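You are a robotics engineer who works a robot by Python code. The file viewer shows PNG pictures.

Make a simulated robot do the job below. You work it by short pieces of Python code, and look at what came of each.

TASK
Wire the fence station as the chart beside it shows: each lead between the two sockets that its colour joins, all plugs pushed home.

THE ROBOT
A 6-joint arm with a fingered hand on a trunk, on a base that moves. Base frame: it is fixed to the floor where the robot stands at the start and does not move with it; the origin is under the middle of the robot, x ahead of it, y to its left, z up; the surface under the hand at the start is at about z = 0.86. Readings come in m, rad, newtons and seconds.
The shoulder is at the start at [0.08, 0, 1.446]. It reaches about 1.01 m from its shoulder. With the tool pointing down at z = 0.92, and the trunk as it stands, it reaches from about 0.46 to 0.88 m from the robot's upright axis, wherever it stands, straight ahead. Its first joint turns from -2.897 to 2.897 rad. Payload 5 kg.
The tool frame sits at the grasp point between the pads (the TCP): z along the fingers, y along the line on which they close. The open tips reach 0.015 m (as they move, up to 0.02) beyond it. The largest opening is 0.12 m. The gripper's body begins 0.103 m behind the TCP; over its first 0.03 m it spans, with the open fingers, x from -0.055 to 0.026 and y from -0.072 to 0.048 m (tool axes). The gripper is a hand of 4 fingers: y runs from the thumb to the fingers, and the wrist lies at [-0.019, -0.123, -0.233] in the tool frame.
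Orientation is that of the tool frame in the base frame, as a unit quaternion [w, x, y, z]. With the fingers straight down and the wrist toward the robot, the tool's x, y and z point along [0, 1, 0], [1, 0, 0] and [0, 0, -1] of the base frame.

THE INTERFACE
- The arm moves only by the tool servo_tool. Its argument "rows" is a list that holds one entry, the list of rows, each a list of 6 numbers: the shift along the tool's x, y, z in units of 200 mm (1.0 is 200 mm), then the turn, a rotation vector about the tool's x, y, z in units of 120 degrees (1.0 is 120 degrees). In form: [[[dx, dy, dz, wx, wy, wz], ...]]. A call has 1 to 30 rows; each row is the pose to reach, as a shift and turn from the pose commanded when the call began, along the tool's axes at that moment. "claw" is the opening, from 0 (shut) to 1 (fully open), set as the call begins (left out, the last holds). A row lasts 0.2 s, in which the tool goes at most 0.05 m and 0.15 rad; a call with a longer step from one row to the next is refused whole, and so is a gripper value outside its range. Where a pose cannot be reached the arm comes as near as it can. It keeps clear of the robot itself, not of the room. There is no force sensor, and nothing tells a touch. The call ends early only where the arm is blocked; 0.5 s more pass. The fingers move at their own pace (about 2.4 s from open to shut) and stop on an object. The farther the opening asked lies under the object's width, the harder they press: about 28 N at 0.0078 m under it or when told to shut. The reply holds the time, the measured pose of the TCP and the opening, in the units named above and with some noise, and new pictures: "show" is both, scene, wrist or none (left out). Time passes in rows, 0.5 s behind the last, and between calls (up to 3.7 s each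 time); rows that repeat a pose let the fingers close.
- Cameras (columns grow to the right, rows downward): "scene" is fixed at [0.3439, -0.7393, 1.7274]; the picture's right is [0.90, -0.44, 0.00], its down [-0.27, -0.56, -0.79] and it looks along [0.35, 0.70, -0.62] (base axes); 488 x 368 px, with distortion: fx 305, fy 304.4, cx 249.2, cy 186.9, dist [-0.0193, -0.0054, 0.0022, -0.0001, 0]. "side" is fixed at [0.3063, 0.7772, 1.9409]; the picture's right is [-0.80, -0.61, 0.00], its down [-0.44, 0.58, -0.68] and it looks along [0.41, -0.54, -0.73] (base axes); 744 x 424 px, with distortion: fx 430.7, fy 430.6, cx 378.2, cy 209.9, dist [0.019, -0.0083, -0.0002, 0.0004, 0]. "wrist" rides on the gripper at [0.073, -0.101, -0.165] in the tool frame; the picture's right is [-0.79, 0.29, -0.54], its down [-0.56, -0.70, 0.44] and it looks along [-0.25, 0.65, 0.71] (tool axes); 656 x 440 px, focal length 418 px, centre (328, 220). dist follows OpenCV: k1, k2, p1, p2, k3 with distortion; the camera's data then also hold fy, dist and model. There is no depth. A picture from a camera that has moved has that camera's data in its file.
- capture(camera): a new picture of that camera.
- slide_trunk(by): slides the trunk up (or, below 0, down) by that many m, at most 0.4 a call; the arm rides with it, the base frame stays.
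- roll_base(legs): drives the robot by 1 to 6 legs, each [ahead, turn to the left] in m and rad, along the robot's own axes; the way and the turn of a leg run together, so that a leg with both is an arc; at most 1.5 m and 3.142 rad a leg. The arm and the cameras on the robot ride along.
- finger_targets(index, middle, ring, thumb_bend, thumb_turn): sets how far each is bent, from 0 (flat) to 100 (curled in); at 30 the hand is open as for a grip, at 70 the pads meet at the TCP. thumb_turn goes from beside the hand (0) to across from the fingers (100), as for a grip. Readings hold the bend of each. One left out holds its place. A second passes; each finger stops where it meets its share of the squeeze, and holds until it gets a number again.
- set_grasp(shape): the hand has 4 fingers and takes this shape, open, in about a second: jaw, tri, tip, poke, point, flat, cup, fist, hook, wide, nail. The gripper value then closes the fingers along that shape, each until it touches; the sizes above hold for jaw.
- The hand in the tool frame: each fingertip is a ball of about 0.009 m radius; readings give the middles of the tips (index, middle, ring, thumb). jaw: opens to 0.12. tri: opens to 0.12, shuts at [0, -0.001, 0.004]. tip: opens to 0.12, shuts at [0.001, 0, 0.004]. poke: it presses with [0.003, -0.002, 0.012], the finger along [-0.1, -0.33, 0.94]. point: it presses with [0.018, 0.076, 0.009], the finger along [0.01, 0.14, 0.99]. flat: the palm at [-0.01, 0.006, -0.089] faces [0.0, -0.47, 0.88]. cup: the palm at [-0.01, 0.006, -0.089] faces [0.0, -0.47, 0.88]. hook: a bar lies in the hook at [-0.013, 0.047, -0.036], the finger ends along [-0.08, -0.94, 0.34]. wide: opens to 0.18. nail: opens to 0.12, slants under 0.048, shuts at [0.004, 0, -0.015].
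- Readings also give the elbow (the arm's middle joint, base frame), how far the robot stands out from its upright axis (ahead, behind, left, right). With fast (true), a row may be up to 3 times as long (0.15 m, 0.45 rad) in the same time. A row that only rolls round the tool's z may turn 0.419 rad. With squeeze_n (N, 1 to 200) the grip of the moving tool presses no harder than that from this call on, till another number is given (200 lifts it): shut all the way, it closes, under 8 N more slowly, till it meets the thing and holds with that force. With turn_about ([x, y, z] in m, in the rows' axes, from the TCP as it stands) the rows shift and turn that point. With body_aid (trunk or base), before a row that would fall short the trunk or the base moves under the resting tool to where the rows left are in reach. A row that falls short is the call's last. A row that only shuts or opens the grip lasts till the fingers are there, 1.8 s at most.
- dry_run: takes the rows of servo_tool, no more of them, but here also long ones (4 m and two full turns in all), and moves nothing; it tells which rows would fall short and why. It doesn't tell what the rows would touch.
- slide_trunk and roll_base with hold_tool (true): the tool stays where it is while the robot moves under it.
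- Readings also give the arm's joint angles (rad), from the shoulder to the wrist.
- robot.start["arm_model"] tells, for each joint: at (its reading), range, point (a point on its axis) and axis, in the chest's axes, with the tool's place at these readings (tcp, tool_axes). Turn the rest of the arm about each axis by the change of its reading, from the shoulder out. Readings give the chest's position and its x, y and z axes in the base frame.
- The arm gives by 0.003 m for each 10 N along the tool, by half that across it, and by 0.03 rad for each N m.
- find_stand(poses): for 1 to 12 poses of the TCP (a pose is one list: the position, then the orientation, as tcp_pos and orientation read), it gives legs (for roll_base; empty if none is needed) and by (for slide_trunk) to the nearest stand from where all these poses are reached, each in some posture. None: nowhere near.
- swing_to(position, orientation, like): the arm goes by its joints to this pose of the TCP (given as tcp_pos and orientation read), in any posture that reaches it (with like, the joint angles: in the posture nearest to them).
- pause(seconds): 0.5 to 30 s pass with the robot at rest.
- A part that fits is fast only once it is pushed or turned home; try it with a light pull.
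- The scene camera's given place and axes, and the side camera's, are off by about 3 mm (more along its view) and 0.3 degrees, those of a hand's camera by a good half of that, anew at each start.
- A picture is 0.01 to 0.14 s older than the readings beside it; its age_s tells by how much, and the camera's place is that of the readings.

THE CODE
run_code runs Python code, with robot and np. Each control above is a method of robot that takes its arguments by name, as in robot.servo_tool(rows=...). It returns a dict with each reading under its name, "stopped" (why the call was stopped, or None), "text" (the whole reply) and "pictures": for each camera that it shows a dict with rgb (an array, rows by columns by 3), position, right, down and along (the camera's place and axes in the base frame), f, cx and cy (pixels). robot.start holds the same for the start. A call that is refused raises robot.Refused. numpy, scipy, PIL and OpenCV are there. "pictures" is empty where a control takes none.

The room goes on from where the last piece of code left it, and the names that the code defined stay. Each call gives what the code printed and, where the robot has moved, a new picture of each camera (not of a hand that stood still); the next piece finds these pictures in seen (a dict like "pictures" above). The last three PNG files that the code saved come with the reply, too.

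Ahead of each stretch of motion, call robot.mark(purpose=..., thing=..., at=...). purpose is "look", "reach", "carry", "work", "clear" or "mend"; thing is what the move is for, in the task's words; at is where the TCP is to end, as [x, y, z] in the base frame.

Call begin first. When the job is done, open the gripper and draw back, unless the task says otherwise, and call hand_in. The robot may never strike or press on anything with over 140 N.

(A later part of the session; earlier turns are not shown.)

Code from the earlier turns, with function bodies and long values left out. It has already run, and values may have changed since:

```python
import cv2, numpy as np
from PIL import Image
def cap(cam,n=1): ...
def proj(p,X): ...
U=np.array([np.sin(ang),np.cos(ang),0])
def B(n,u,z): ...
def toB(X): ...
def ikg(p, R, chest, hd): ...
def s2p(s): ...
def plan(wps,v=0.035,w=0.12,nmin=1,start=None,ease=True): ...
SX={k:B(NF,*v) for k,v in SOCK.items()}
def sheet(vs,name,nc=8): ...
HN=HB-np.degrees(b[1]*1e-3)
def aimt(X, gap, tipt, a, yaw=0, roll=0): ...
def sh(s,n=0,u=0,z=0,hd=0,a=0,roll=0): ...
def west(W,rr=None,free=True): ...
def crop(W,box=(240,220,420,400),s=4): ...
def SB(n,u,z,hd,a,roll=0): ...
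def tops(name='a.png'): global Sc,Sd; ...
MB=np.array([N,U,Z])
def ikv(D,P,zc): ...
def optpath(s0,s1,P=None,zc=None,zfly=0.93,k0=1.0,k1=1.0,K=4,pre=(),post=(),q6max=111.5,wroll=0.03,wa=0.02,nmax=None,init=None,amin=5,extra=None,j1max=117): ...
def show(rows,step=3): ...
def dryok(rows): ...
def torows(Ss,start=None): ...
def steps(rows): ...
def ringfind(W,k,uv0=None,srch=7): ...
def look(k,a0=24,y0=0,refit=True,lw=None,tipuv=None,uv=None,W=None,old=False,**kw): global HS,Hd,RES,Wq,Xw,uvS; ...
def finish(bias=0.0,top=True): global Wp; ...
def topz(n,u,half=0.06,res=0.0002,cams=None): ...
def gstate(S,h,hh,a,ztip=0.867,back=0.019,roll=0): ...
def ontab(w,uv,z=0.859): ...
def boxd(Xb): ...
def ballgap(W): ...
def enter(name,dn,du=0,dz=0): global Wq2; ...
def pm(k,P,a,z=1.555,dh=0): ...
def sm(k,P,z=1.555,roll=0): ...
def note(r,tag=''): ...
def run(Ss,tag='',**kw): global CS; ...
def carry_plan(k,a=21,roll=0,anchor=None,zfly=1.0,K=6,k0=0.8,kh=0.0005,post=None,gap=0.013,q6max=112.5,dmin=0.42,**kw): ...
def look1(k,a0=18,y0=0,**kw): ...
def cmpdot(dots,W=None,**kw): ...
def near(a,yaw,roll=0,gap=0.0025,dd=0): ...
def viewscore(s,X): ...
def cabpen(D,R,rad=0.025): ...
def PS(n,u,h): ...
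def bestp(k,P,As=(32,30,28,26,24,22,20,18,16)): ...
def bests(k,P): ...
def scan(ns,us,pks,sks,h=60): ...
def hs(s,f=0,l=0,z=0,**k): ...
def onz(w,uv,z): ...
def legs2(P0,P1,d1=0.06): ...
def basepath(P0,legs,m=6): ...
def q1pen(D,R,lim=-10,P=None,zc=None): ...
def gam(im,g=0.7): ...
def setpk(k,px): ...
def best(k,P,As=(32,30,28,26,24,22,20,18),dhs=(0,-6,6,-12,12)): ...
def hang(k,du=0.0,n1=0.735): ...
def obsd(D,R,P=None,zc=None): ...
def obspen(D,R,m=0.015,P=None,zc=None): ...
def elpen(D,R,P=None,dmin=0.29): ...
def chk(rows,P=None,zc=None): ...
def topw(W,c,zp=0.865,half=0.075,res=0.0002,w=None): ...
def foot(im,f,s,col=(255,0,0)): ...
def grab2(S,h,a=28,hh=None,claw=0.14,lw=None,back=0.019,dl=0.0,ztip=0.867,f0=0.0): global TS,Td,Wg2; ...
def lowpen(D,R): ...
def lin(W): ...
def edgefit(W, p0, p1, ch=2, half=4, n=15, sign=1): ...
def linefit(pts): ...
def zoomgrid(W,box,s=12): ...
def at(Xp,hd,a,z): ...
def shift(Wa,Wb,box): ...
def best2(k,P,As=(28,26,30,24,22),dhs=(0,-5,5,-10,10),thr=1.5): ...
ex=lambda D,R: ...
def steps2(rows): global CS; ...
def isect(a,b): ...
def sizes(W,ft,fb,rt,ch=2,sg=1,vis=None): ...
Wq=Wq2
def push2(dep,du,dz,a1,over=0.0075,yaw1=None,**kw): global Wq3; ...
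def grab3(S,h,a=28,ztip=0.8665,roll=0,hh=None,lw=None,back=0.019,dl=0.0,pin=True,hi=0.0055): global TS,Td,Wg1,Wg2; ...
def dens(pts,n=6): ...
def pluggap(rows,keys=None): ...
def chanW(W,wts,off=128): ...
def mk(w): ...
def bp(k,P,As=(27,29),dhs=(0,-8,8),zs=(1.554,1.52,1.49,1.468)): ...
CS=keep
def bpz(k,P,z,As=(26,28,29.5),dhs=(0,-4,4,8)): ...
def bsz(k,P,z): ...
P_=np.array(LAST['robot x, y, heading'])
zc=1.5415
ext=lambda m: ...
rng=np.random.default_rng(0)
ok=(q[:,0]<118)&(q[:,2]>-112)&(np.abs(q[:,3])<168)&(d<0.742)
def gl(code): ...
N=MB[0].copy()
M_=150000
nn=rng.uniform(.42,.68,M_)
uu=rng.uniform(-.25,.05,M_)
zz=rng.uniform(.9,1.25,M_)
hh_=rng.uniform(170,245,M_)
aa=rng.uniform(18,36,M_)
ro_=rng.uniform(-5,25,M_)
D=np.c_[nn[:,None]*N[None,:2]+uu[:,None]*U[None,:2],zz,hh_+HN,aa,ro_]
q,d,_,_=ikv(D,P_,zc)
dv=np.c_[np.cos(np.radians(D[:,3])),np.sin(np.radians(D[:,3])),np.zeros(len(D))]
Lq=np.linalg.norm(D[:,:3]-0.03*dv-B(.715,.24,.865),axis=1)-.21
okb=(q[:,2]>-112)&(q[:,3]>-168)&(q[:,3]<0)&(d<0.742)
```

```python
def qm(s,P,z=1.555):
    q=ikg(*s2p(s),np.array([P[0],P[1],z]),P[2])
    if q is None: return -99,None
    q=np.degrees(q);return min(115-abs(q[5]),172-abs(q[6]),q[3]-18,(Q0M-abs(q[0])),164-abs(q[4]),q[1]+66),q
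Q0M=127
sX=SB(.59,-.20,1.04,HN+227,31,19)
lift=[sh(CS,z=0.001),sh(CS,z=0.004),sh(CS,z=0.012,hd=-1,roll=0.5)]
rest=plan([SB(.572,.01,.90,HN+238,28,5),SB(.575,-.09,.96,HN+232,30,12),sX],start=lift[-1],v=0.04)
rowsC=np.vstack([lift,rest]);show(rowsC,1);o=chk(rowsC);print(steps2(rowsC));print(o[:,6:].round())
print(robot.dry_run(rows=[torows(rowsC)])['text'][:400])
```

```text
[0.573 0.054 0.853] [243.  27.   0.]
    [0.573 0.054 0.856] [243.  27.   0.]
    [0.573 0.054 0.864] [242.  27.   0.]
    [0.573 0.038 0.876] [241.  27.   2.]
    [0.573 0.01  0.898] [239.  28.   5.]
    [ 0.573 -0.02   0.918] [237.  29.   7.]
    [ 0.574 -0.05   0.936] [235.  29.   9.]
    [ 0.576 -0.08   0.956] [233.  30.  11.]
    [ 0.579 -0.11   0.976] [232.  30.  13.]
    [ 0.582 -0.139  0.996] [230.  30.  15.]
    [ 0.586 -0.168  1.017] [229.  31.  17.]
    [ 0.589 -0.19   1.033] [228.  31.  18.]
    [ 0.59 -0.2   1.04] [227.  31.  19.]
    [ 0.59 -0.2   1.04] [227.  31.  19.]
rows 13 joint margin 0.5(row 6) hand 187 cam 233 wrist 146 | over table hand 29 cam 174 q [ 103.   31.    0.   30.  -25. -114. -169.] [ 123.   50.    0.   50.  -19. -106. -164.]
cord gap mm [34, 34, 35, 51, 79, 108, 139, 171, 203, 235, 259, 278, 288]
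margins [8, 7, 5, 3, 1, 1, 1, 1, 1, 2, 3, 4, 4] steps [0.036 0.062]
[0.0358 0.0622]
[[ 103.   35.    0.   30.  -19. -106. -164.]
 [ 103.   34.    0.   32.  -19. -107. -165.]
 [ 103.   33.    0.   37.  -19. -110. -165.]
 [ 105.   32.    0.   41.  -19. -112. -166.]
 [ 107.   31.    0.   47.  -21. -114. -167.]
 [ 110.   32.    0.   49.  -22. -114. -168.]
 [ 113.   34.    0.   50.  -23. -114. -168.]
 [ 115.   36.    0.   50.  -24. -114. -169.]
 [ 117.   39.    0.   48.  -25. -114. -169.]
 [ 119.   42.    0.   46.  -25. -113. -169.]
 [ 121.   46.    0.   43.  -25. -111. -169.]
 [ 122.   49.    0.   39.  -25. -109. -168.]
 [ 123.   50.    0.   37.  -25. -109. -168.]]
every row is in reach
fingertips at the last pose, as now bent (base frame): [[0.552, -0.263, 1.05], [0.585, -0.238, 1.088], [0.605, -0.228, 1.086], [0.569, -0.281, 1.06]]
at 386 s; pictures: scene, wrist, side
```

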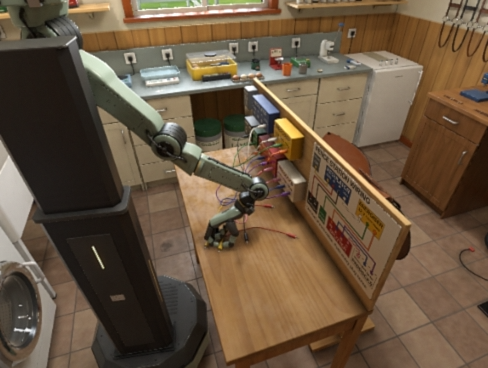

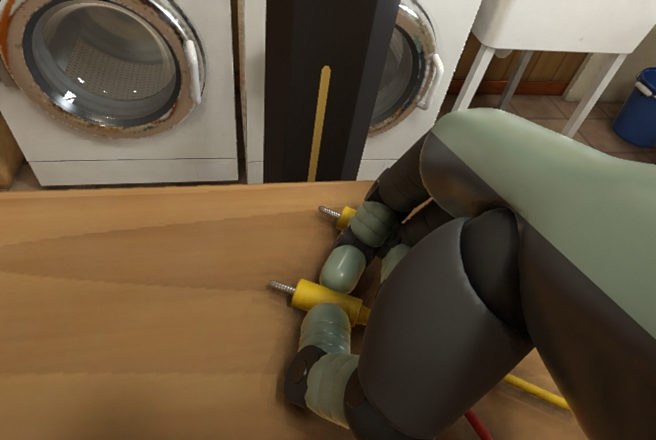

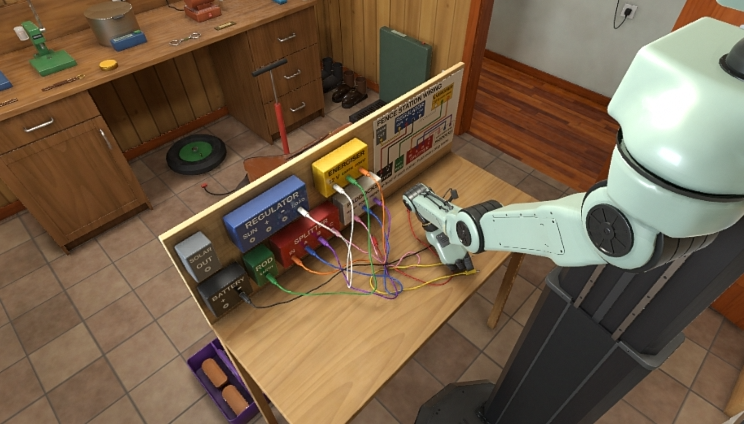

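```python
rest=plan([SB(.574,.01,.886,HN+238,28,6),SB(.578,-.10,.945,HN+231,30,13),sX],start=lift[-1],v=0.04)
rowsC=np.vstack([lift,rest]);o=chk(rowsC);assert o[:,0].min()>1.5 and dryok(rowsC)
robot.mark(purpose='carry',thing='yellow lead',at=sX[:3].tolist())
r=run(rowsC,'carry',claw=0.0,squeeze_n=25)
Wx=cap('wrist',2);Image.fromarray(crop(Wx,(250,250,380,350),6)).save('q.png');tops()
```

```text
rows 13 joint margin 4.0(row 4) hand 187 cam 233 wrist 146 | over table hand 29 cam 174 q [ 103.   32.    0.   30.  -25. -111. -168.] [ 123.   50.    0.   45.  -19. -106. -164.]
cord gap mm [34, 34, 35, 53, 84, 114, 145, 176, 206, 237, 260, 279, 288]
margins [8, 7, 5, 5, 4, 4, 5, 5, 5, 4, 4, 4, 4] steps [0.036 0.073]
carry t 388.9 stop None tcpB [ 0.5901 -0.2017  1.0388] open 0.0051 q [ 123.   51.    0.   35.  -25. -108. -167.] chest [0.211  0.239  1.5432]
   errB mm [ 0.1 -1.7 -1.2] deg [ 0.13  0.09 -0.2 ] tips [[4.8, 9.8, -14.7], [1.8, -14.9, -16.5]]
at 389 s; pictures: scene, wrist, side, q.png, a.png
```

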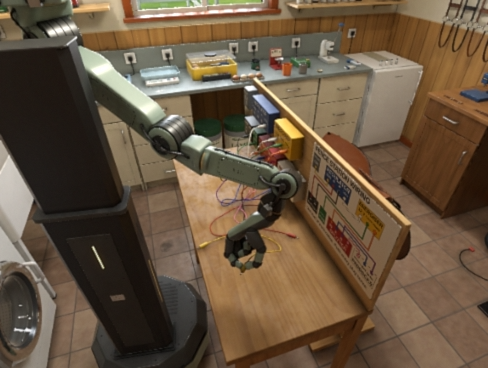

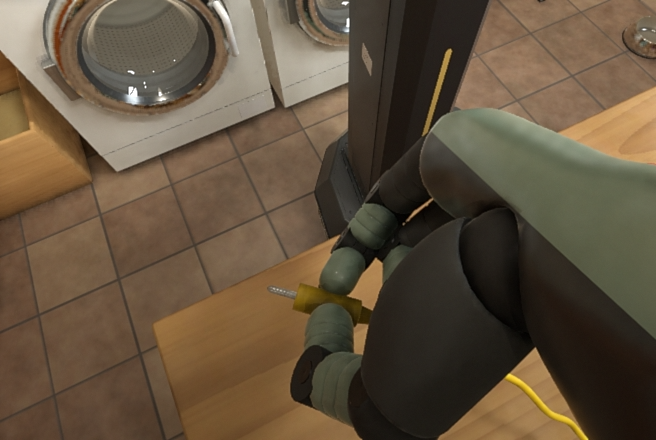

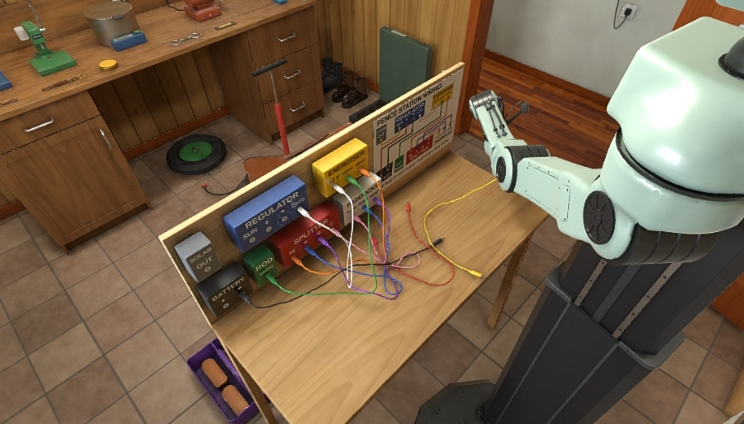

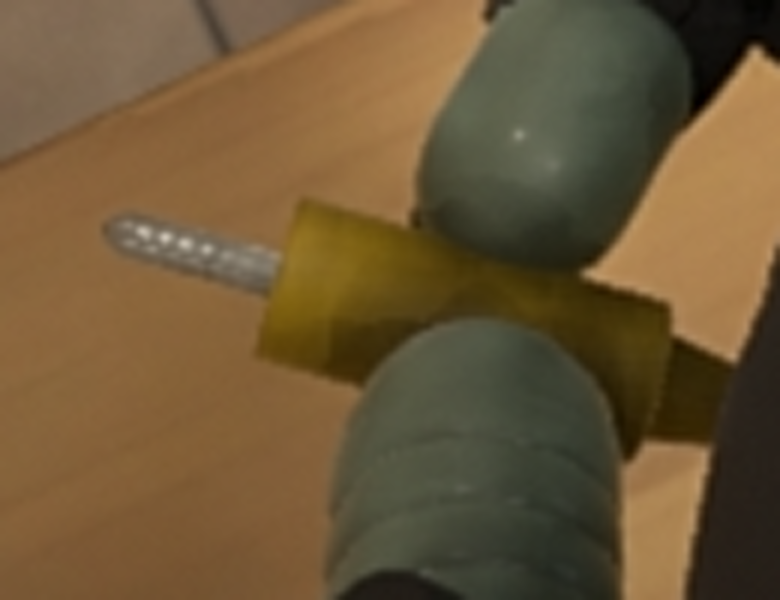

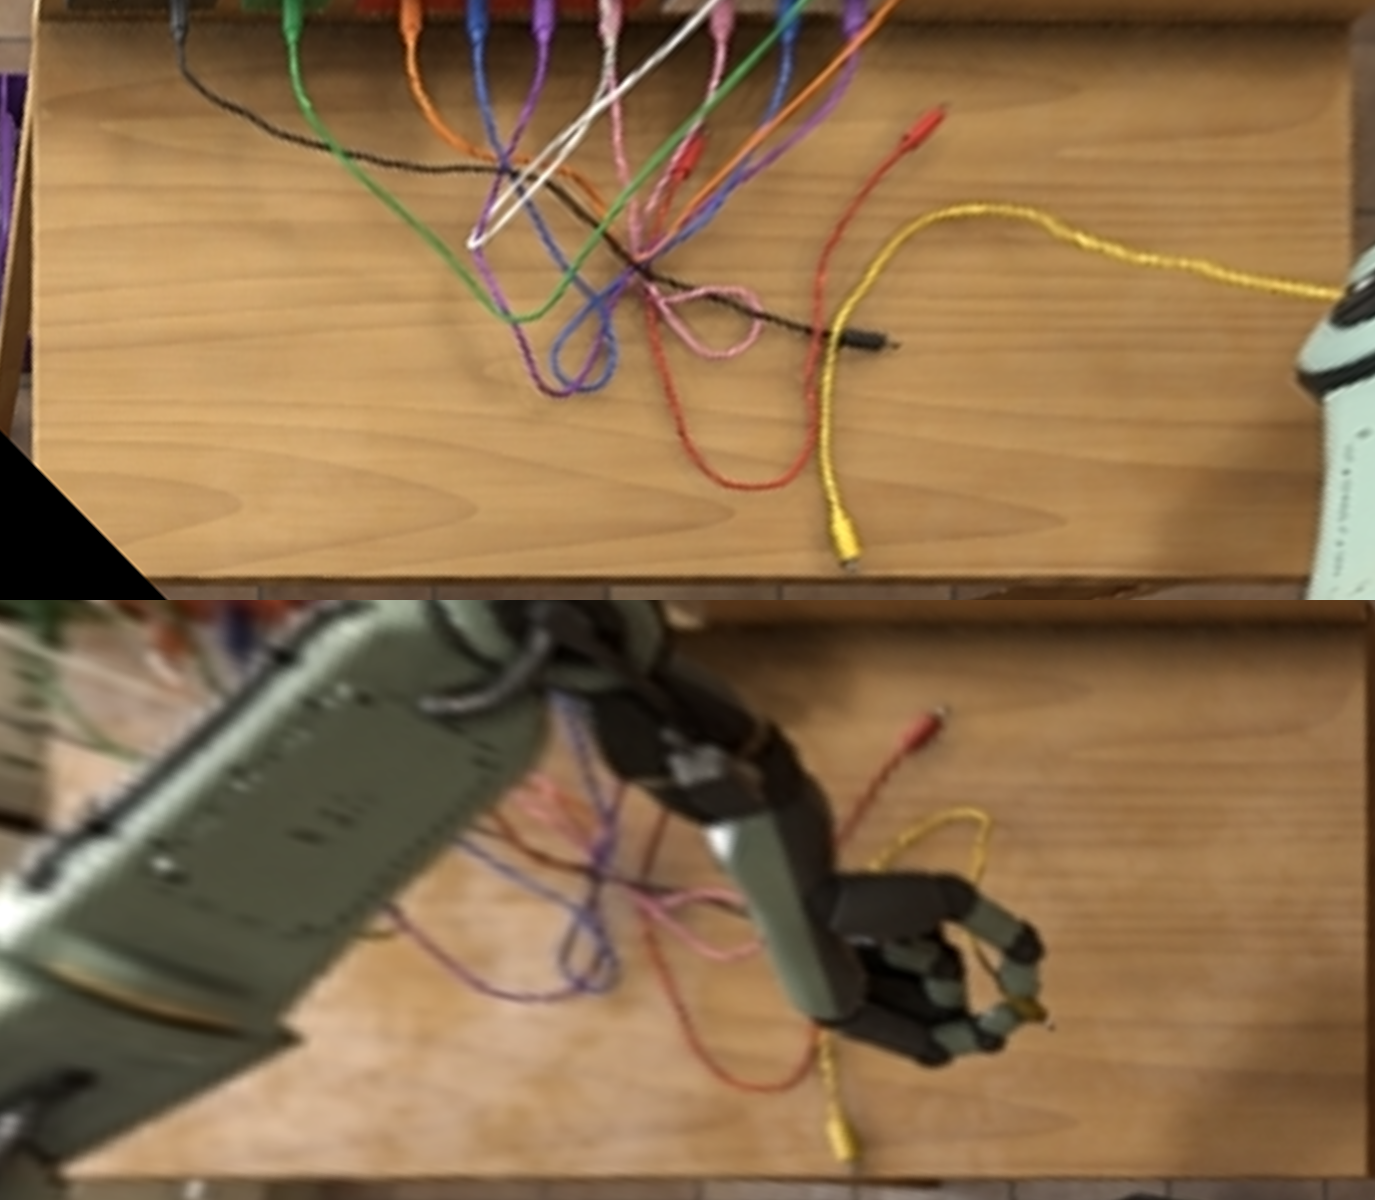

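```python
tgt=aimt(SX['SUN'],0.012,np.array([.0315,-.003,.002]),22,0,0)
Y1=B(.53,.075,.865)
def ext2(D,R):
    return np.r_[obspen(D,R,0.04,P_,zc),elpen(D,R,P_),np.maximum(0.38-np.linalg.norm(D[:,:3]-Y1,axis=1),0)*60,np.maximum(np.linalg.norm(D[:,:3]-Y1,axis=1)-0.645,0)*60]
via=sh(tgt,n=-0.045,z=0.012,a=3)
res_=optpath(CS,via,P=P_,zc=zc,zfly=1.0,K=5,extra=ext2,j1max=124)
rowsC=plan(list(res_)+[tgt],v=0.046,w=0.14);show(rowsC,2);o=chk(rowsC);print(steps2(rowsC),pluggap(rowsC));print((np.linalg.norm(rowsC[:,:3]-Y1,axis=1)).round(2))
```

```text
[ 0.6   -0.198  1.054] [223.  29.  20.]
    [ 0.638 -0.185  1.101] [207.  21.  22.]
    [ 0.675 -0.164  1.139] [190.  14.  23.]
    [ 0.708 -0.131  1.156] [173.  10.  21.]
    [ 0.734 -0.087  1.154] [158.  10.  17.]
    [ 0.754 -0.041  1.152] [143.  12.  13.]
    [0.77  0.009 1.152] [129.  14.   9.]
    [0.78  0.062 1.153] [114.  17.   5.]
    [0.784 0.122 1.155] [99. 20.  3.]
    [0.782 0.188 1.159] [84. 22.  1.]
    [0.78  0.255 1.161] [68. 23.  0.]
    [0.778 0.324 1.161] [53. 24. -0.]
    [0.78  0.392 1.157] [37. 25. -0.]
    [0.786 0.46  1.148] [21. 25. -0.]
    [0.806 0.527 1.133] [ 6. 24. -0.]
    [0.845 0.55  1.119] [ 0. 22.  0.]
    [0.845 0.55  1.119] [ 0. 22.  0.]
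rows 31 joint margin 1.9(row 4) hand 33 cam 104 wrist 193 | over table hand 205 cam 398 q [  45.   12.    0.   31.  -47. -113. -165.] [124.  66.   0. 124.  38. -92. 117.]
cord gap mm [301, 323, 310, 298, 287, 277, 263, 248, 228, 208, 190, 173, 157, 141, 117, 92, 69, 49, 40, 47, 44, 46, 51, 68, 55, 42, 47, 66, 80, 87, 86]
margins [4, 3, 3, 2, 2, 2, 3, 3, 3, 3, 3, 3, 4, 5, 7, 9, 12, 14, 17, 20, 22, 23, 23, 21, 19, 15, 11, 7, 4, 4, 6] steps [0.037 0.149]
[0.0372 0.1377] [417, 406, 395, 382, 370, 355, 338, 317, 290, 262, 233, 205, 177, 148, 120, 93, 69, 55, 58, 56, 56, 60, 70, 58, 47, 53, 72, 96, 124, 142, 144]
[0.34 0.35 0.37 0.38 0.39 0.4  0.4  0.39 0.39 0.39 0.38 0.38 0.38 0.38 0.38 0.38 0.39 0.39 0.4  0.41 0.43 0.44 0.46 0.48 0.5  0.52 0.54 0.57 0.59
 0.62 0.62]
at 389 s; pictures: none, as the robot has not moved
```

```python
def ext2(D,R):
    b=D[:,:3]@MB.T;wu=np.clip(np.minimum(b[:,1]-0.0,0.52-b[:,1])/0.1,0,1)
    return np.r_[obspen(D,R,0.06,P_,zc),elpen(D,R,P_),np.maximum(0.35-np.linalg.norm(D[:,:3]-Y1,axis=1),0)*60,np.maximum(b[:,0]-0.705,0)*wu*120]
res_=optpath(CS,via,P=P_,zc=zc,zfly=1.0,K=5,extra=ext2,j1max=124,amin=12)
rowsC=plan(list(res_)+[tgt],v=0.046,w=0.14);show(rowsC,2);o=chk(rowsC);print(steps2(rowsC),pluggap(rowsC));print((np.linalg.norm(rowsC[:,:3]-Y1,axis=1)).round(2))
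```

```text
[ 0.597 -0.194  1.049] [223.  29.  20.]
    [ 0.625 -0.173  1.078] [207.  23.  21.]
    [ 0.654 -0.15   1.102] [190.  17.  21.]
    [ 0.682 -0.125  1.118] [174.  14.  20.]
    [ 0.71  -0.098  1.123] [158.  12.  17.]
    [ 0.729 -0.067  1.126] [143.  12.  13.]
    [ 0.734 -0.029  1.134] [128.  12.   9.]
    [0.724 0.017 1.149] [113.  13.   5.]
    [0.708 0.077 1.162] [98. 15.  2.]
    [0.693 0.159 1.167] [84. 18.  1.]
    [0.682 0.247 1.164] [71. 21.  0.]
    [0.678 0.335 1.155] [57. 23.  0.]
    [0.685 0.422 1.142] [43. 26.  0.]
    [0.714 0.485 1.134] [28. 26.  0.]
    [0.763 0.524 1.131] [12. 26.  0.]
    [0.83  0.549 1.123] [ 1. 23.  0.]
    [0.845 0.55  1.119] [ 0. 22.  0.]
rows 32 joint margin 2.0(row 5) hand 33 cam 104 wrist 193 | over table hand 200 cam 392 q [  43.   -2.    0.   30.  -48. -113. -164.] [124.  63.   0. 139.  38. -95. 117.]
cord gap mm [296, 312, 303, 287, 274, 263, 255, 249, 237, 226, 215, 203, 192, 181, 171, 153, 133, 114, 99, 97, 100, 102, 105, 106, 92, 87, 87, 88, 88, 92, 88, 86]
margins [4, 4, 3, 2, 2, 2, 3, 4, 4, 3, 3, 3, 3, 3, 3, 4, 5, 7, 9, 11, 14, 17, 20, 20, 19, 15, 11, 8, 5, 3, 4, 6] steps [0.044 0.155]
[0.0444 0.1358] [415, 402, 388, 375, 361, 347, 334, 320, 305, 284, 262, 240, 218, 197, 177, 158, 138, 122, 116, 119, 120, 119, 122, 107, 103, 107, 113, 120, 127, 138, 143, 144]
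[0.33 0.34 0.34 0.35 0.35 0.35 0.36 0.36 0.36 0.36 0.36 0.36 0.35 0.35 0.35 0.35 0.35 0.35 0.35 0.36 0.38 0.4  0.42 0.44 0.47 0.5  0.52 0.55 0.57
 0.6  0.62 0.62]
at 389 s; pictures: none, as the robot has not moved
```

```python
assert dryok(rowsC[:16])
r=robot.dry_run(rows=[torows(list(rowsC[1::2]))]);print(r['text'][:200]);assert 'every row is in reach' in r['text']
robot.mark(purpose='carry',thing='yellow lead',at=tgt[:3].tolist())
r=run(rowsC,'carry',claw=0.0,squeeze_n=25)
look1('SUN',22,0,dot=0,stip=.5);tops()
```

```text
every row is in reach
fingertips at the last pose, as now bent (base frame): [[0.906, 0.424, 1.137], [0.872, 0.44, 1.181], [0.849, 0.446, 1.181], [0.906, 0.449, 1.138]]
carry t 392.6 stop None tcpB [0.7176 0.0403 1.1558] open 0.0042 q [ 123.   33.    0.   91.   38. -111.  -35.] chest [0.2104 0.2387 1.5416]
   errB mm [ 1.4 -4.3 -0.2] deg [ 0.07  0.06 -0.01] tips [[4.8, 9.8, -14.7], [1.6, -14.4, -17.7]]
carry t 396.6 stop None tcpB [0.8457 0.5468 1.1216] open 0.0039 q [  47.   40.    0.   69.  -45. -109.  116.] chest [0.2082 0.2394 1.5421]
   errB mm [ 0.8 -3.1  2.5] deg [0.29 0.05 0.01] tips [[6.9, 9.9, -15.2], [1.6, -14.4, -17.7]]
hand: x [ 0.02  0.78  0.85 20.53 -2.77] dot -0.000 tip [30.9 -3.7  0.8] dist 196.0 e 1.35 tipuv [265.1 286.5]
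ring [244.5 284.3] 26.7
sock in tool [38.8 -5.2  8.1] dist 200.0 vs map [-1.7  1.1 -0.9] act-cmd [ 1.3 -1.   2. ]
socket-tip [10.   1.5 -3.8]
plug in world: left 2.7 up 1.4
at 397 s; pictures: scene, wrist, side, q.png, t.png, a.png
```

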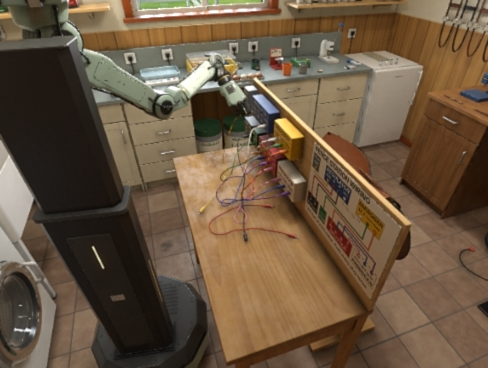

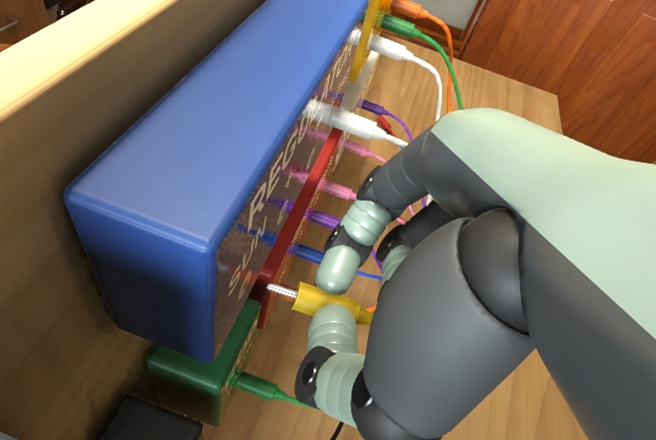

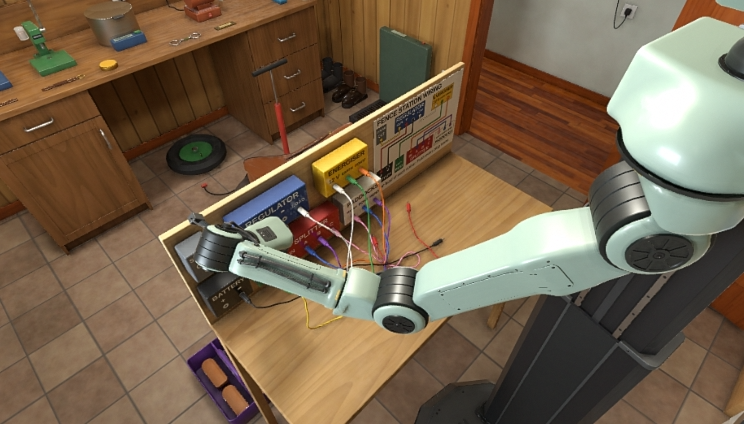

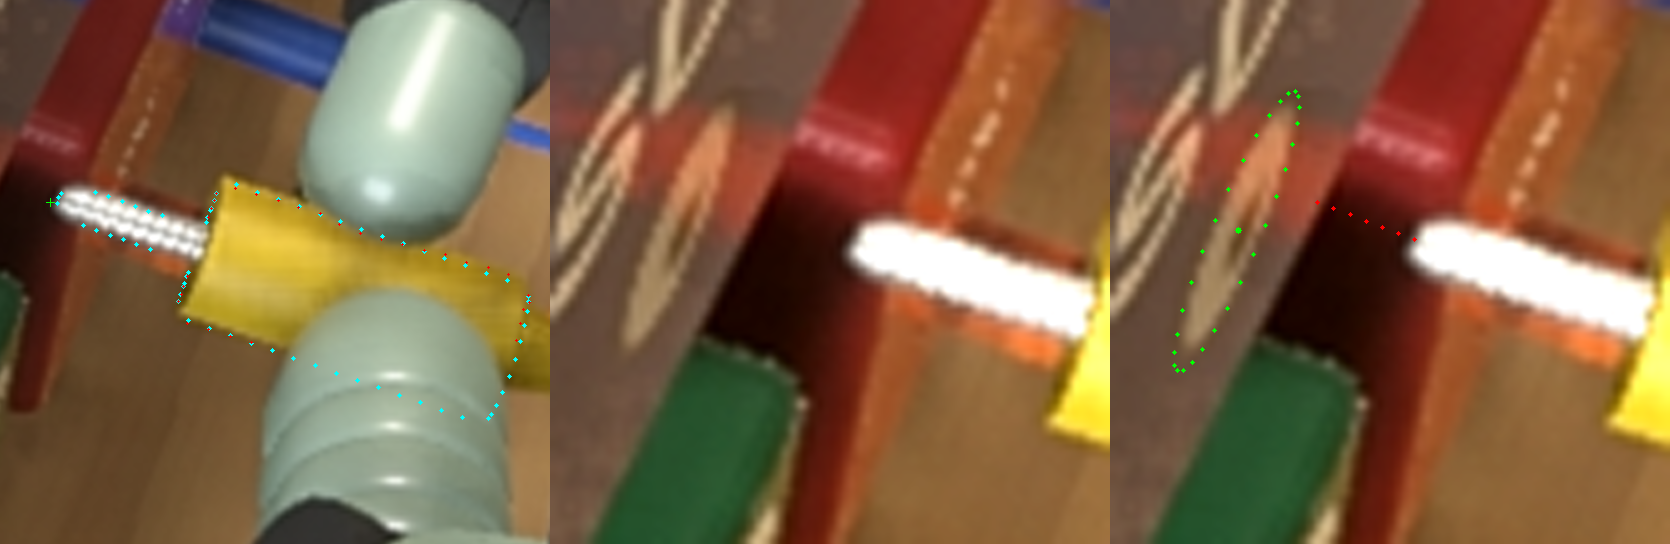

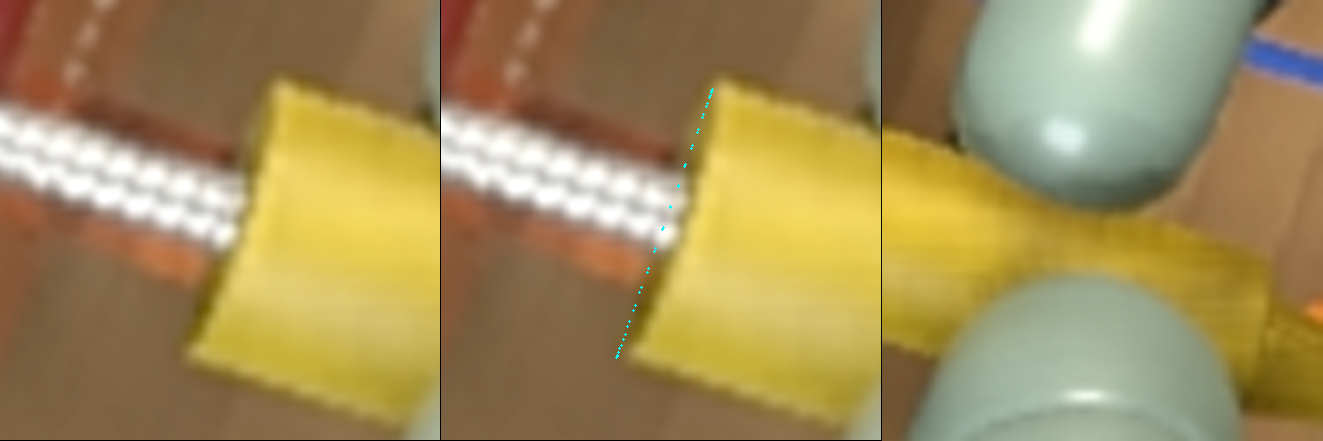

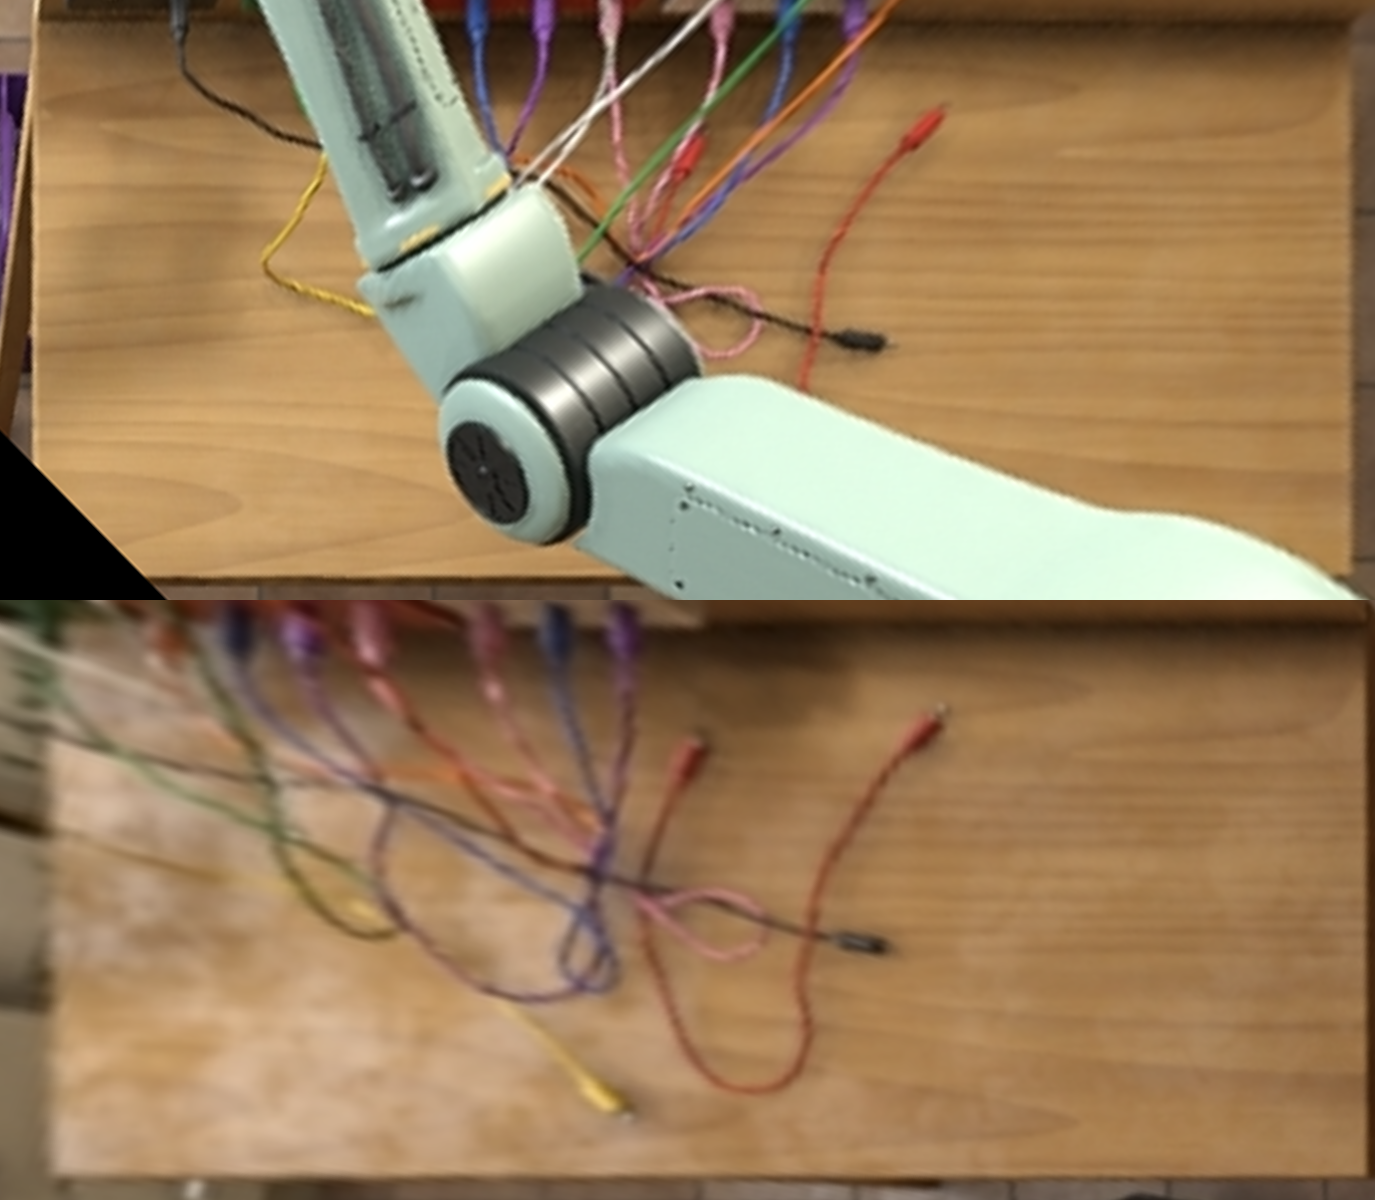

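```python
cmpdot([-0.05,-0.09,-0.13])
Image.fromarray(zoomgrid(Wq,(255,262,315,315),14)).save('q.png')
```

```text
hand: x [-0.12  0.96  1.13 18.15 -4.17] dot -0.049 tip [31.  -4.3 -0.3] dist 194.8 e 1.44 tipuv [265.1 286.4]
     tip resid 1.17
hand: x [-0.24  0.97  1.02 16.25 -5.38] dot -0.089 tip [31.2 -5.  -1.4] dist 193.4 e 1.53 tipuv [265.1 286.4]
     tip resid 1.39
hand: x [-0.37  0.84  0.66 14.33 -6.59] dot -0.129 tip [31.5 -5.8 -2.8] dist 191.8 e 1.56 tipuv [265.1 286.5]
     tip resid 1.61
at 397 s; pictures: t.png, q.png
```

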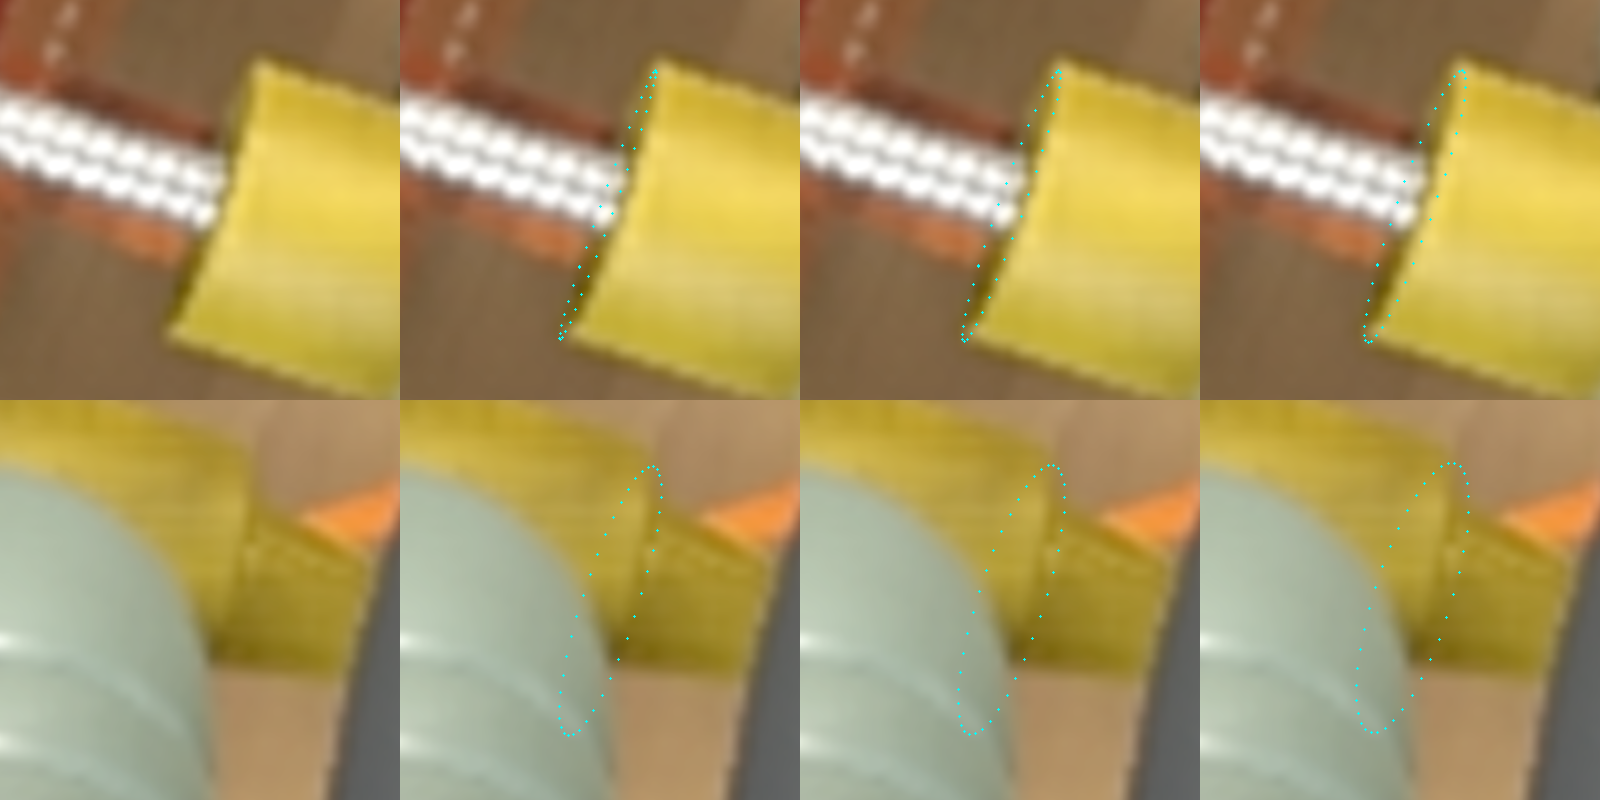

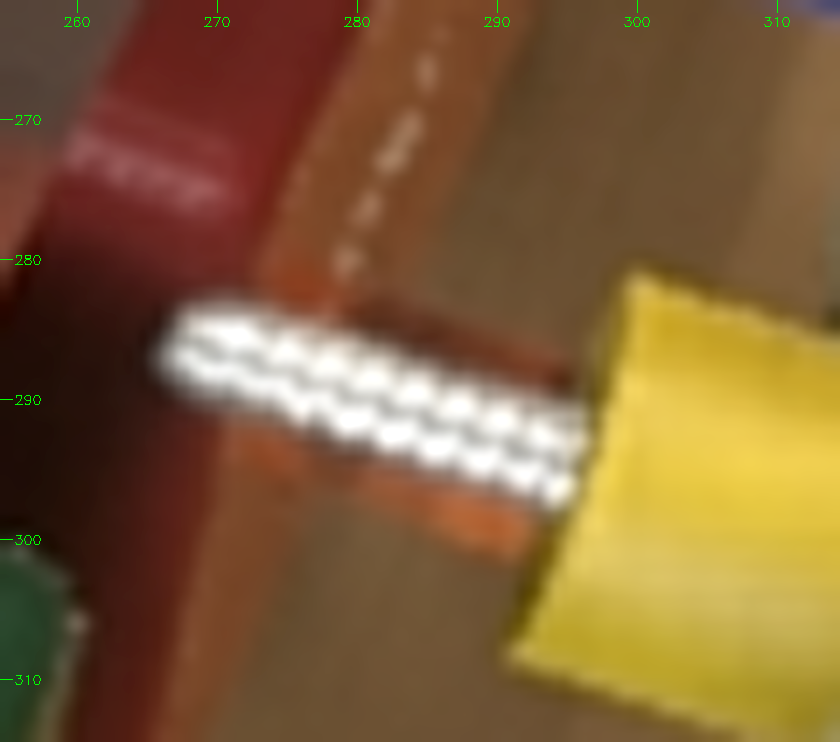

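```python
look('SUN',17,-5,W=Wq,dot=-0.07,stip=.5,uv=(244.5,284.3))
near(19,-3,0,gap=0.0023,dd=0.0005)
look1('SUN',17,-5,dot=-0.07,stip=.5)
```

```text
hand: x [-0.18  0.91  0.98 17.23 -4.83] dot -0.069 tip [31.2 -4.7 -0.9] dist 194.0 e 1.51 tipuv [265.1 286.5]
sock in tool [38.8 -5.2  8.1] dist 200.0 vs map [-1.7  1.1 -0.9] act-cmd [ 1.3 -1.   2. ]
socket-tip [10.4  0.5 -5.5]
plug in world: left 4.8 up 4.7
rows 4 joint margin 5.1(row 3) hand 23 cam 88 wrist 176 | over table hand 303 cam 436 q [  46.   41.    0.   60.  -44. -110.  118.] [  47.   45.    0.   66.  -43. -109.  120.]
near t 397.6 stop None tcpB [0.8527 0.5488 1.1174] open 0.0048 q [  47.   44.    0.   62.  -43. -110.  119.] chest [0.2098 0.2391 1.541 ]
   errB mm [ 0.5 -3.2  1.8] deg [ 0.5  -0.06 -0.07] tips [[6.1, 9.9, -14.9], [0.4, -15.0, -17.5]]
hand: x [-0.16  1.05  1.59 17.34 -5.04] dot -0.069 tip [30.9 -4.7 -0.3] dist 194.6 e 1.14 tipuv [265.9 286.8]
ring [265.3 287.3] 22.6
sock in tool [31.2 -5.1  0.5] dist 195.0 vs map [-4.1  1.5 -1.1] act-cmd [ 0.7 -1.2  2.6]
socket-tip [ 0.5  0.4 -0.6]
plug in world: left 2.1 up 1.8
at 398 s; pictures: scene, wrist, side, q.png, t.png
```

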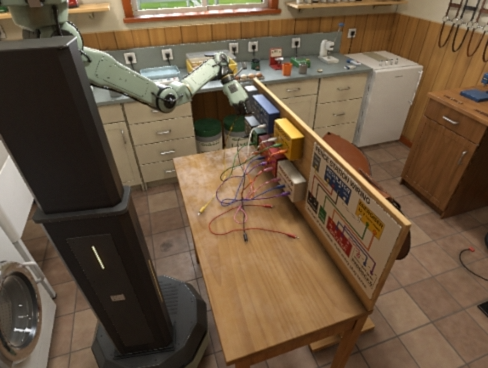

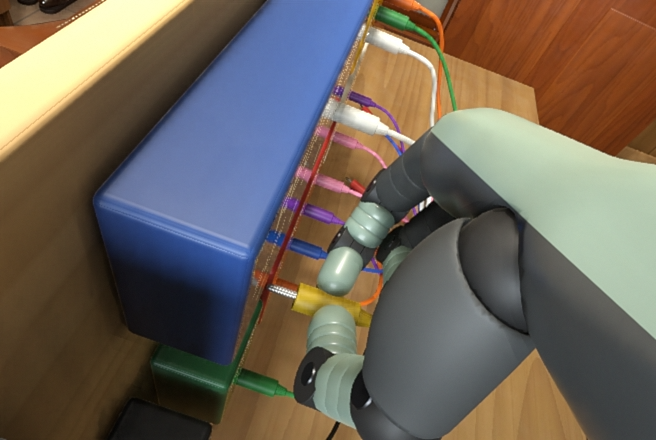

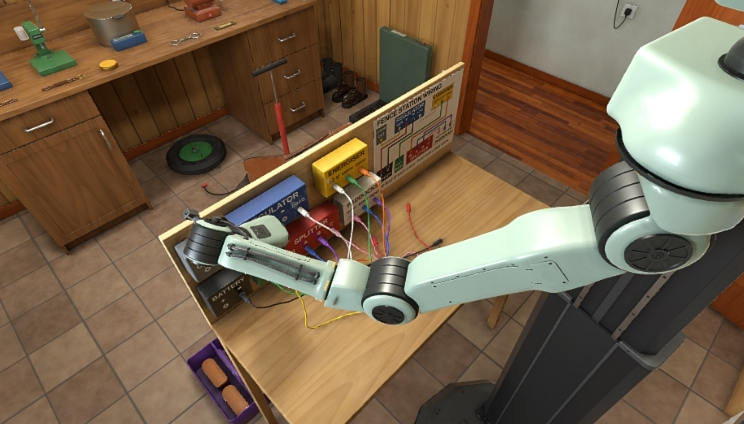

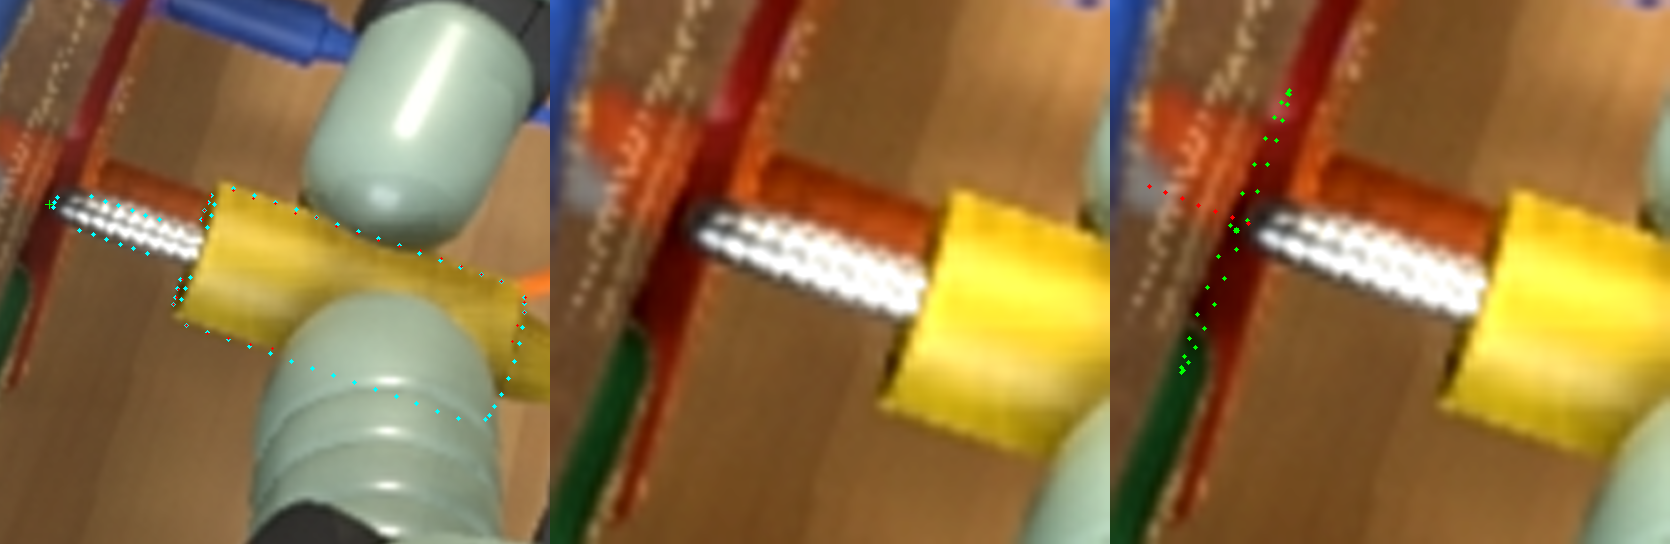

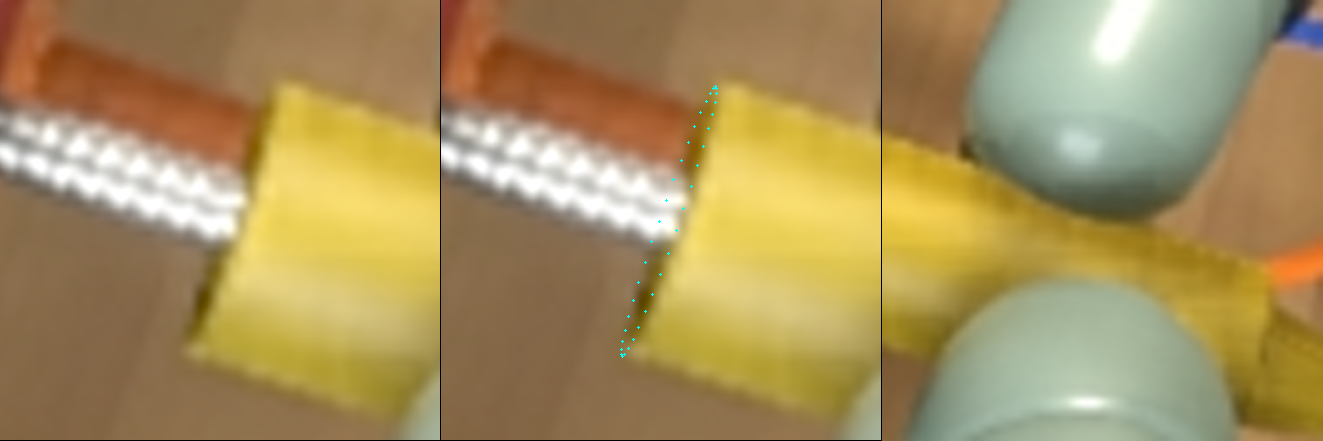

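```python
Wz=cap('wrist',8)
w=west(Wz);print(proj(w,SX['SUN']+B(-.0017,.0011,-.0009)))
def stretch(W,box,s=16,lo=2,hi=90):
    im=crop(W,box,s).astype(float);a,b=np.percentile(im,[lo,hi],axis=(0,1));V=np.clip((im-a)/(b-a),0,1);im=(V*255).astype(np.uint8).copy()
    for x in range((box[0]//10+1)*10,box[2],10): cv2.line(im,(int((x-box[0]+0.5)*s),0),(int((x-box[0]+0.5)*s),12),(0,255,0),1);cv2.putText(im,str(x),(int((x-box[0]+0.5)*s)-14,26),0,0.45,(0,255,0),1)
    for y in range((box[1]//10+1)*10,box[3],10): cv2.line(im,(0,int((y-box[1]+0.5)*s)),(12,int((y-box[1]+0.5)*s)),(0,255,0),1);cv2.putText(im,str(y),(14,int((y-box[1]+0.5)*s)+5),0,0.45,(0,255,0),1)
    return im
sheet([zoomgrid(Wz,(245,260,280,308),18),stretch(Wz,(245,260,280,308),18)],'t.png')
```

```text
[[260.7241 284.5153]]
at 398 s; pictures: t.png
```

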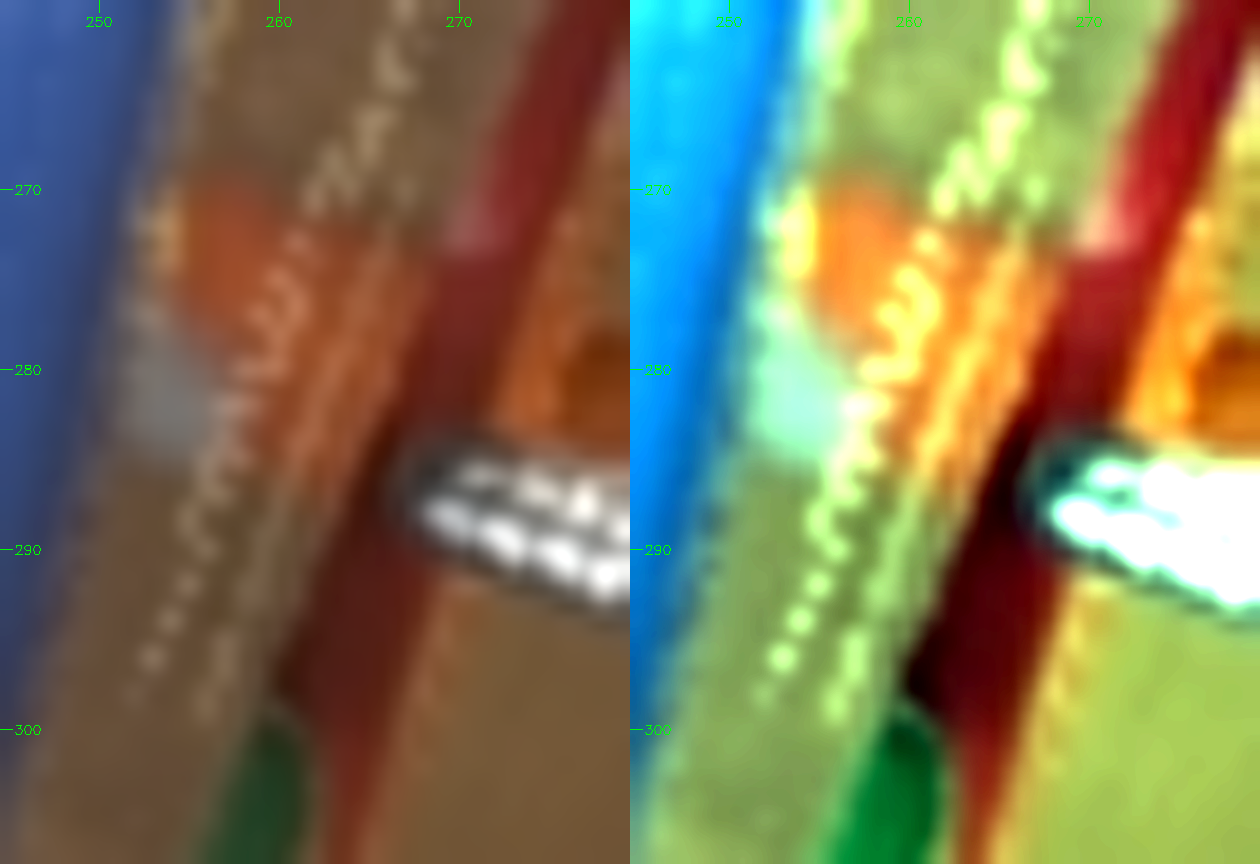

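```python
look('SUN',17,-5,W=Wq,dot=-0.065,stip=.5,uv=(261.4,284.45))
```

```text
hand: x [-0.15  1.02  1.52 17.58 -4.9 ] dot -0.064 tip [30.9 -4.7 -0.2] dist 194.6 e 1.13 tipuv [265.9 286.8]
sock in tool [33.3 -4.7  0.8] dist 195.0 vs map [-2.   1.  -0.7] act-cmd [ 0.7 -1.2  2.6]
socket-tip [ 2.6 -0.1 -0.2]
plug in world: left 1.9 up 1.6
at 398 s; pictures: q.png
```

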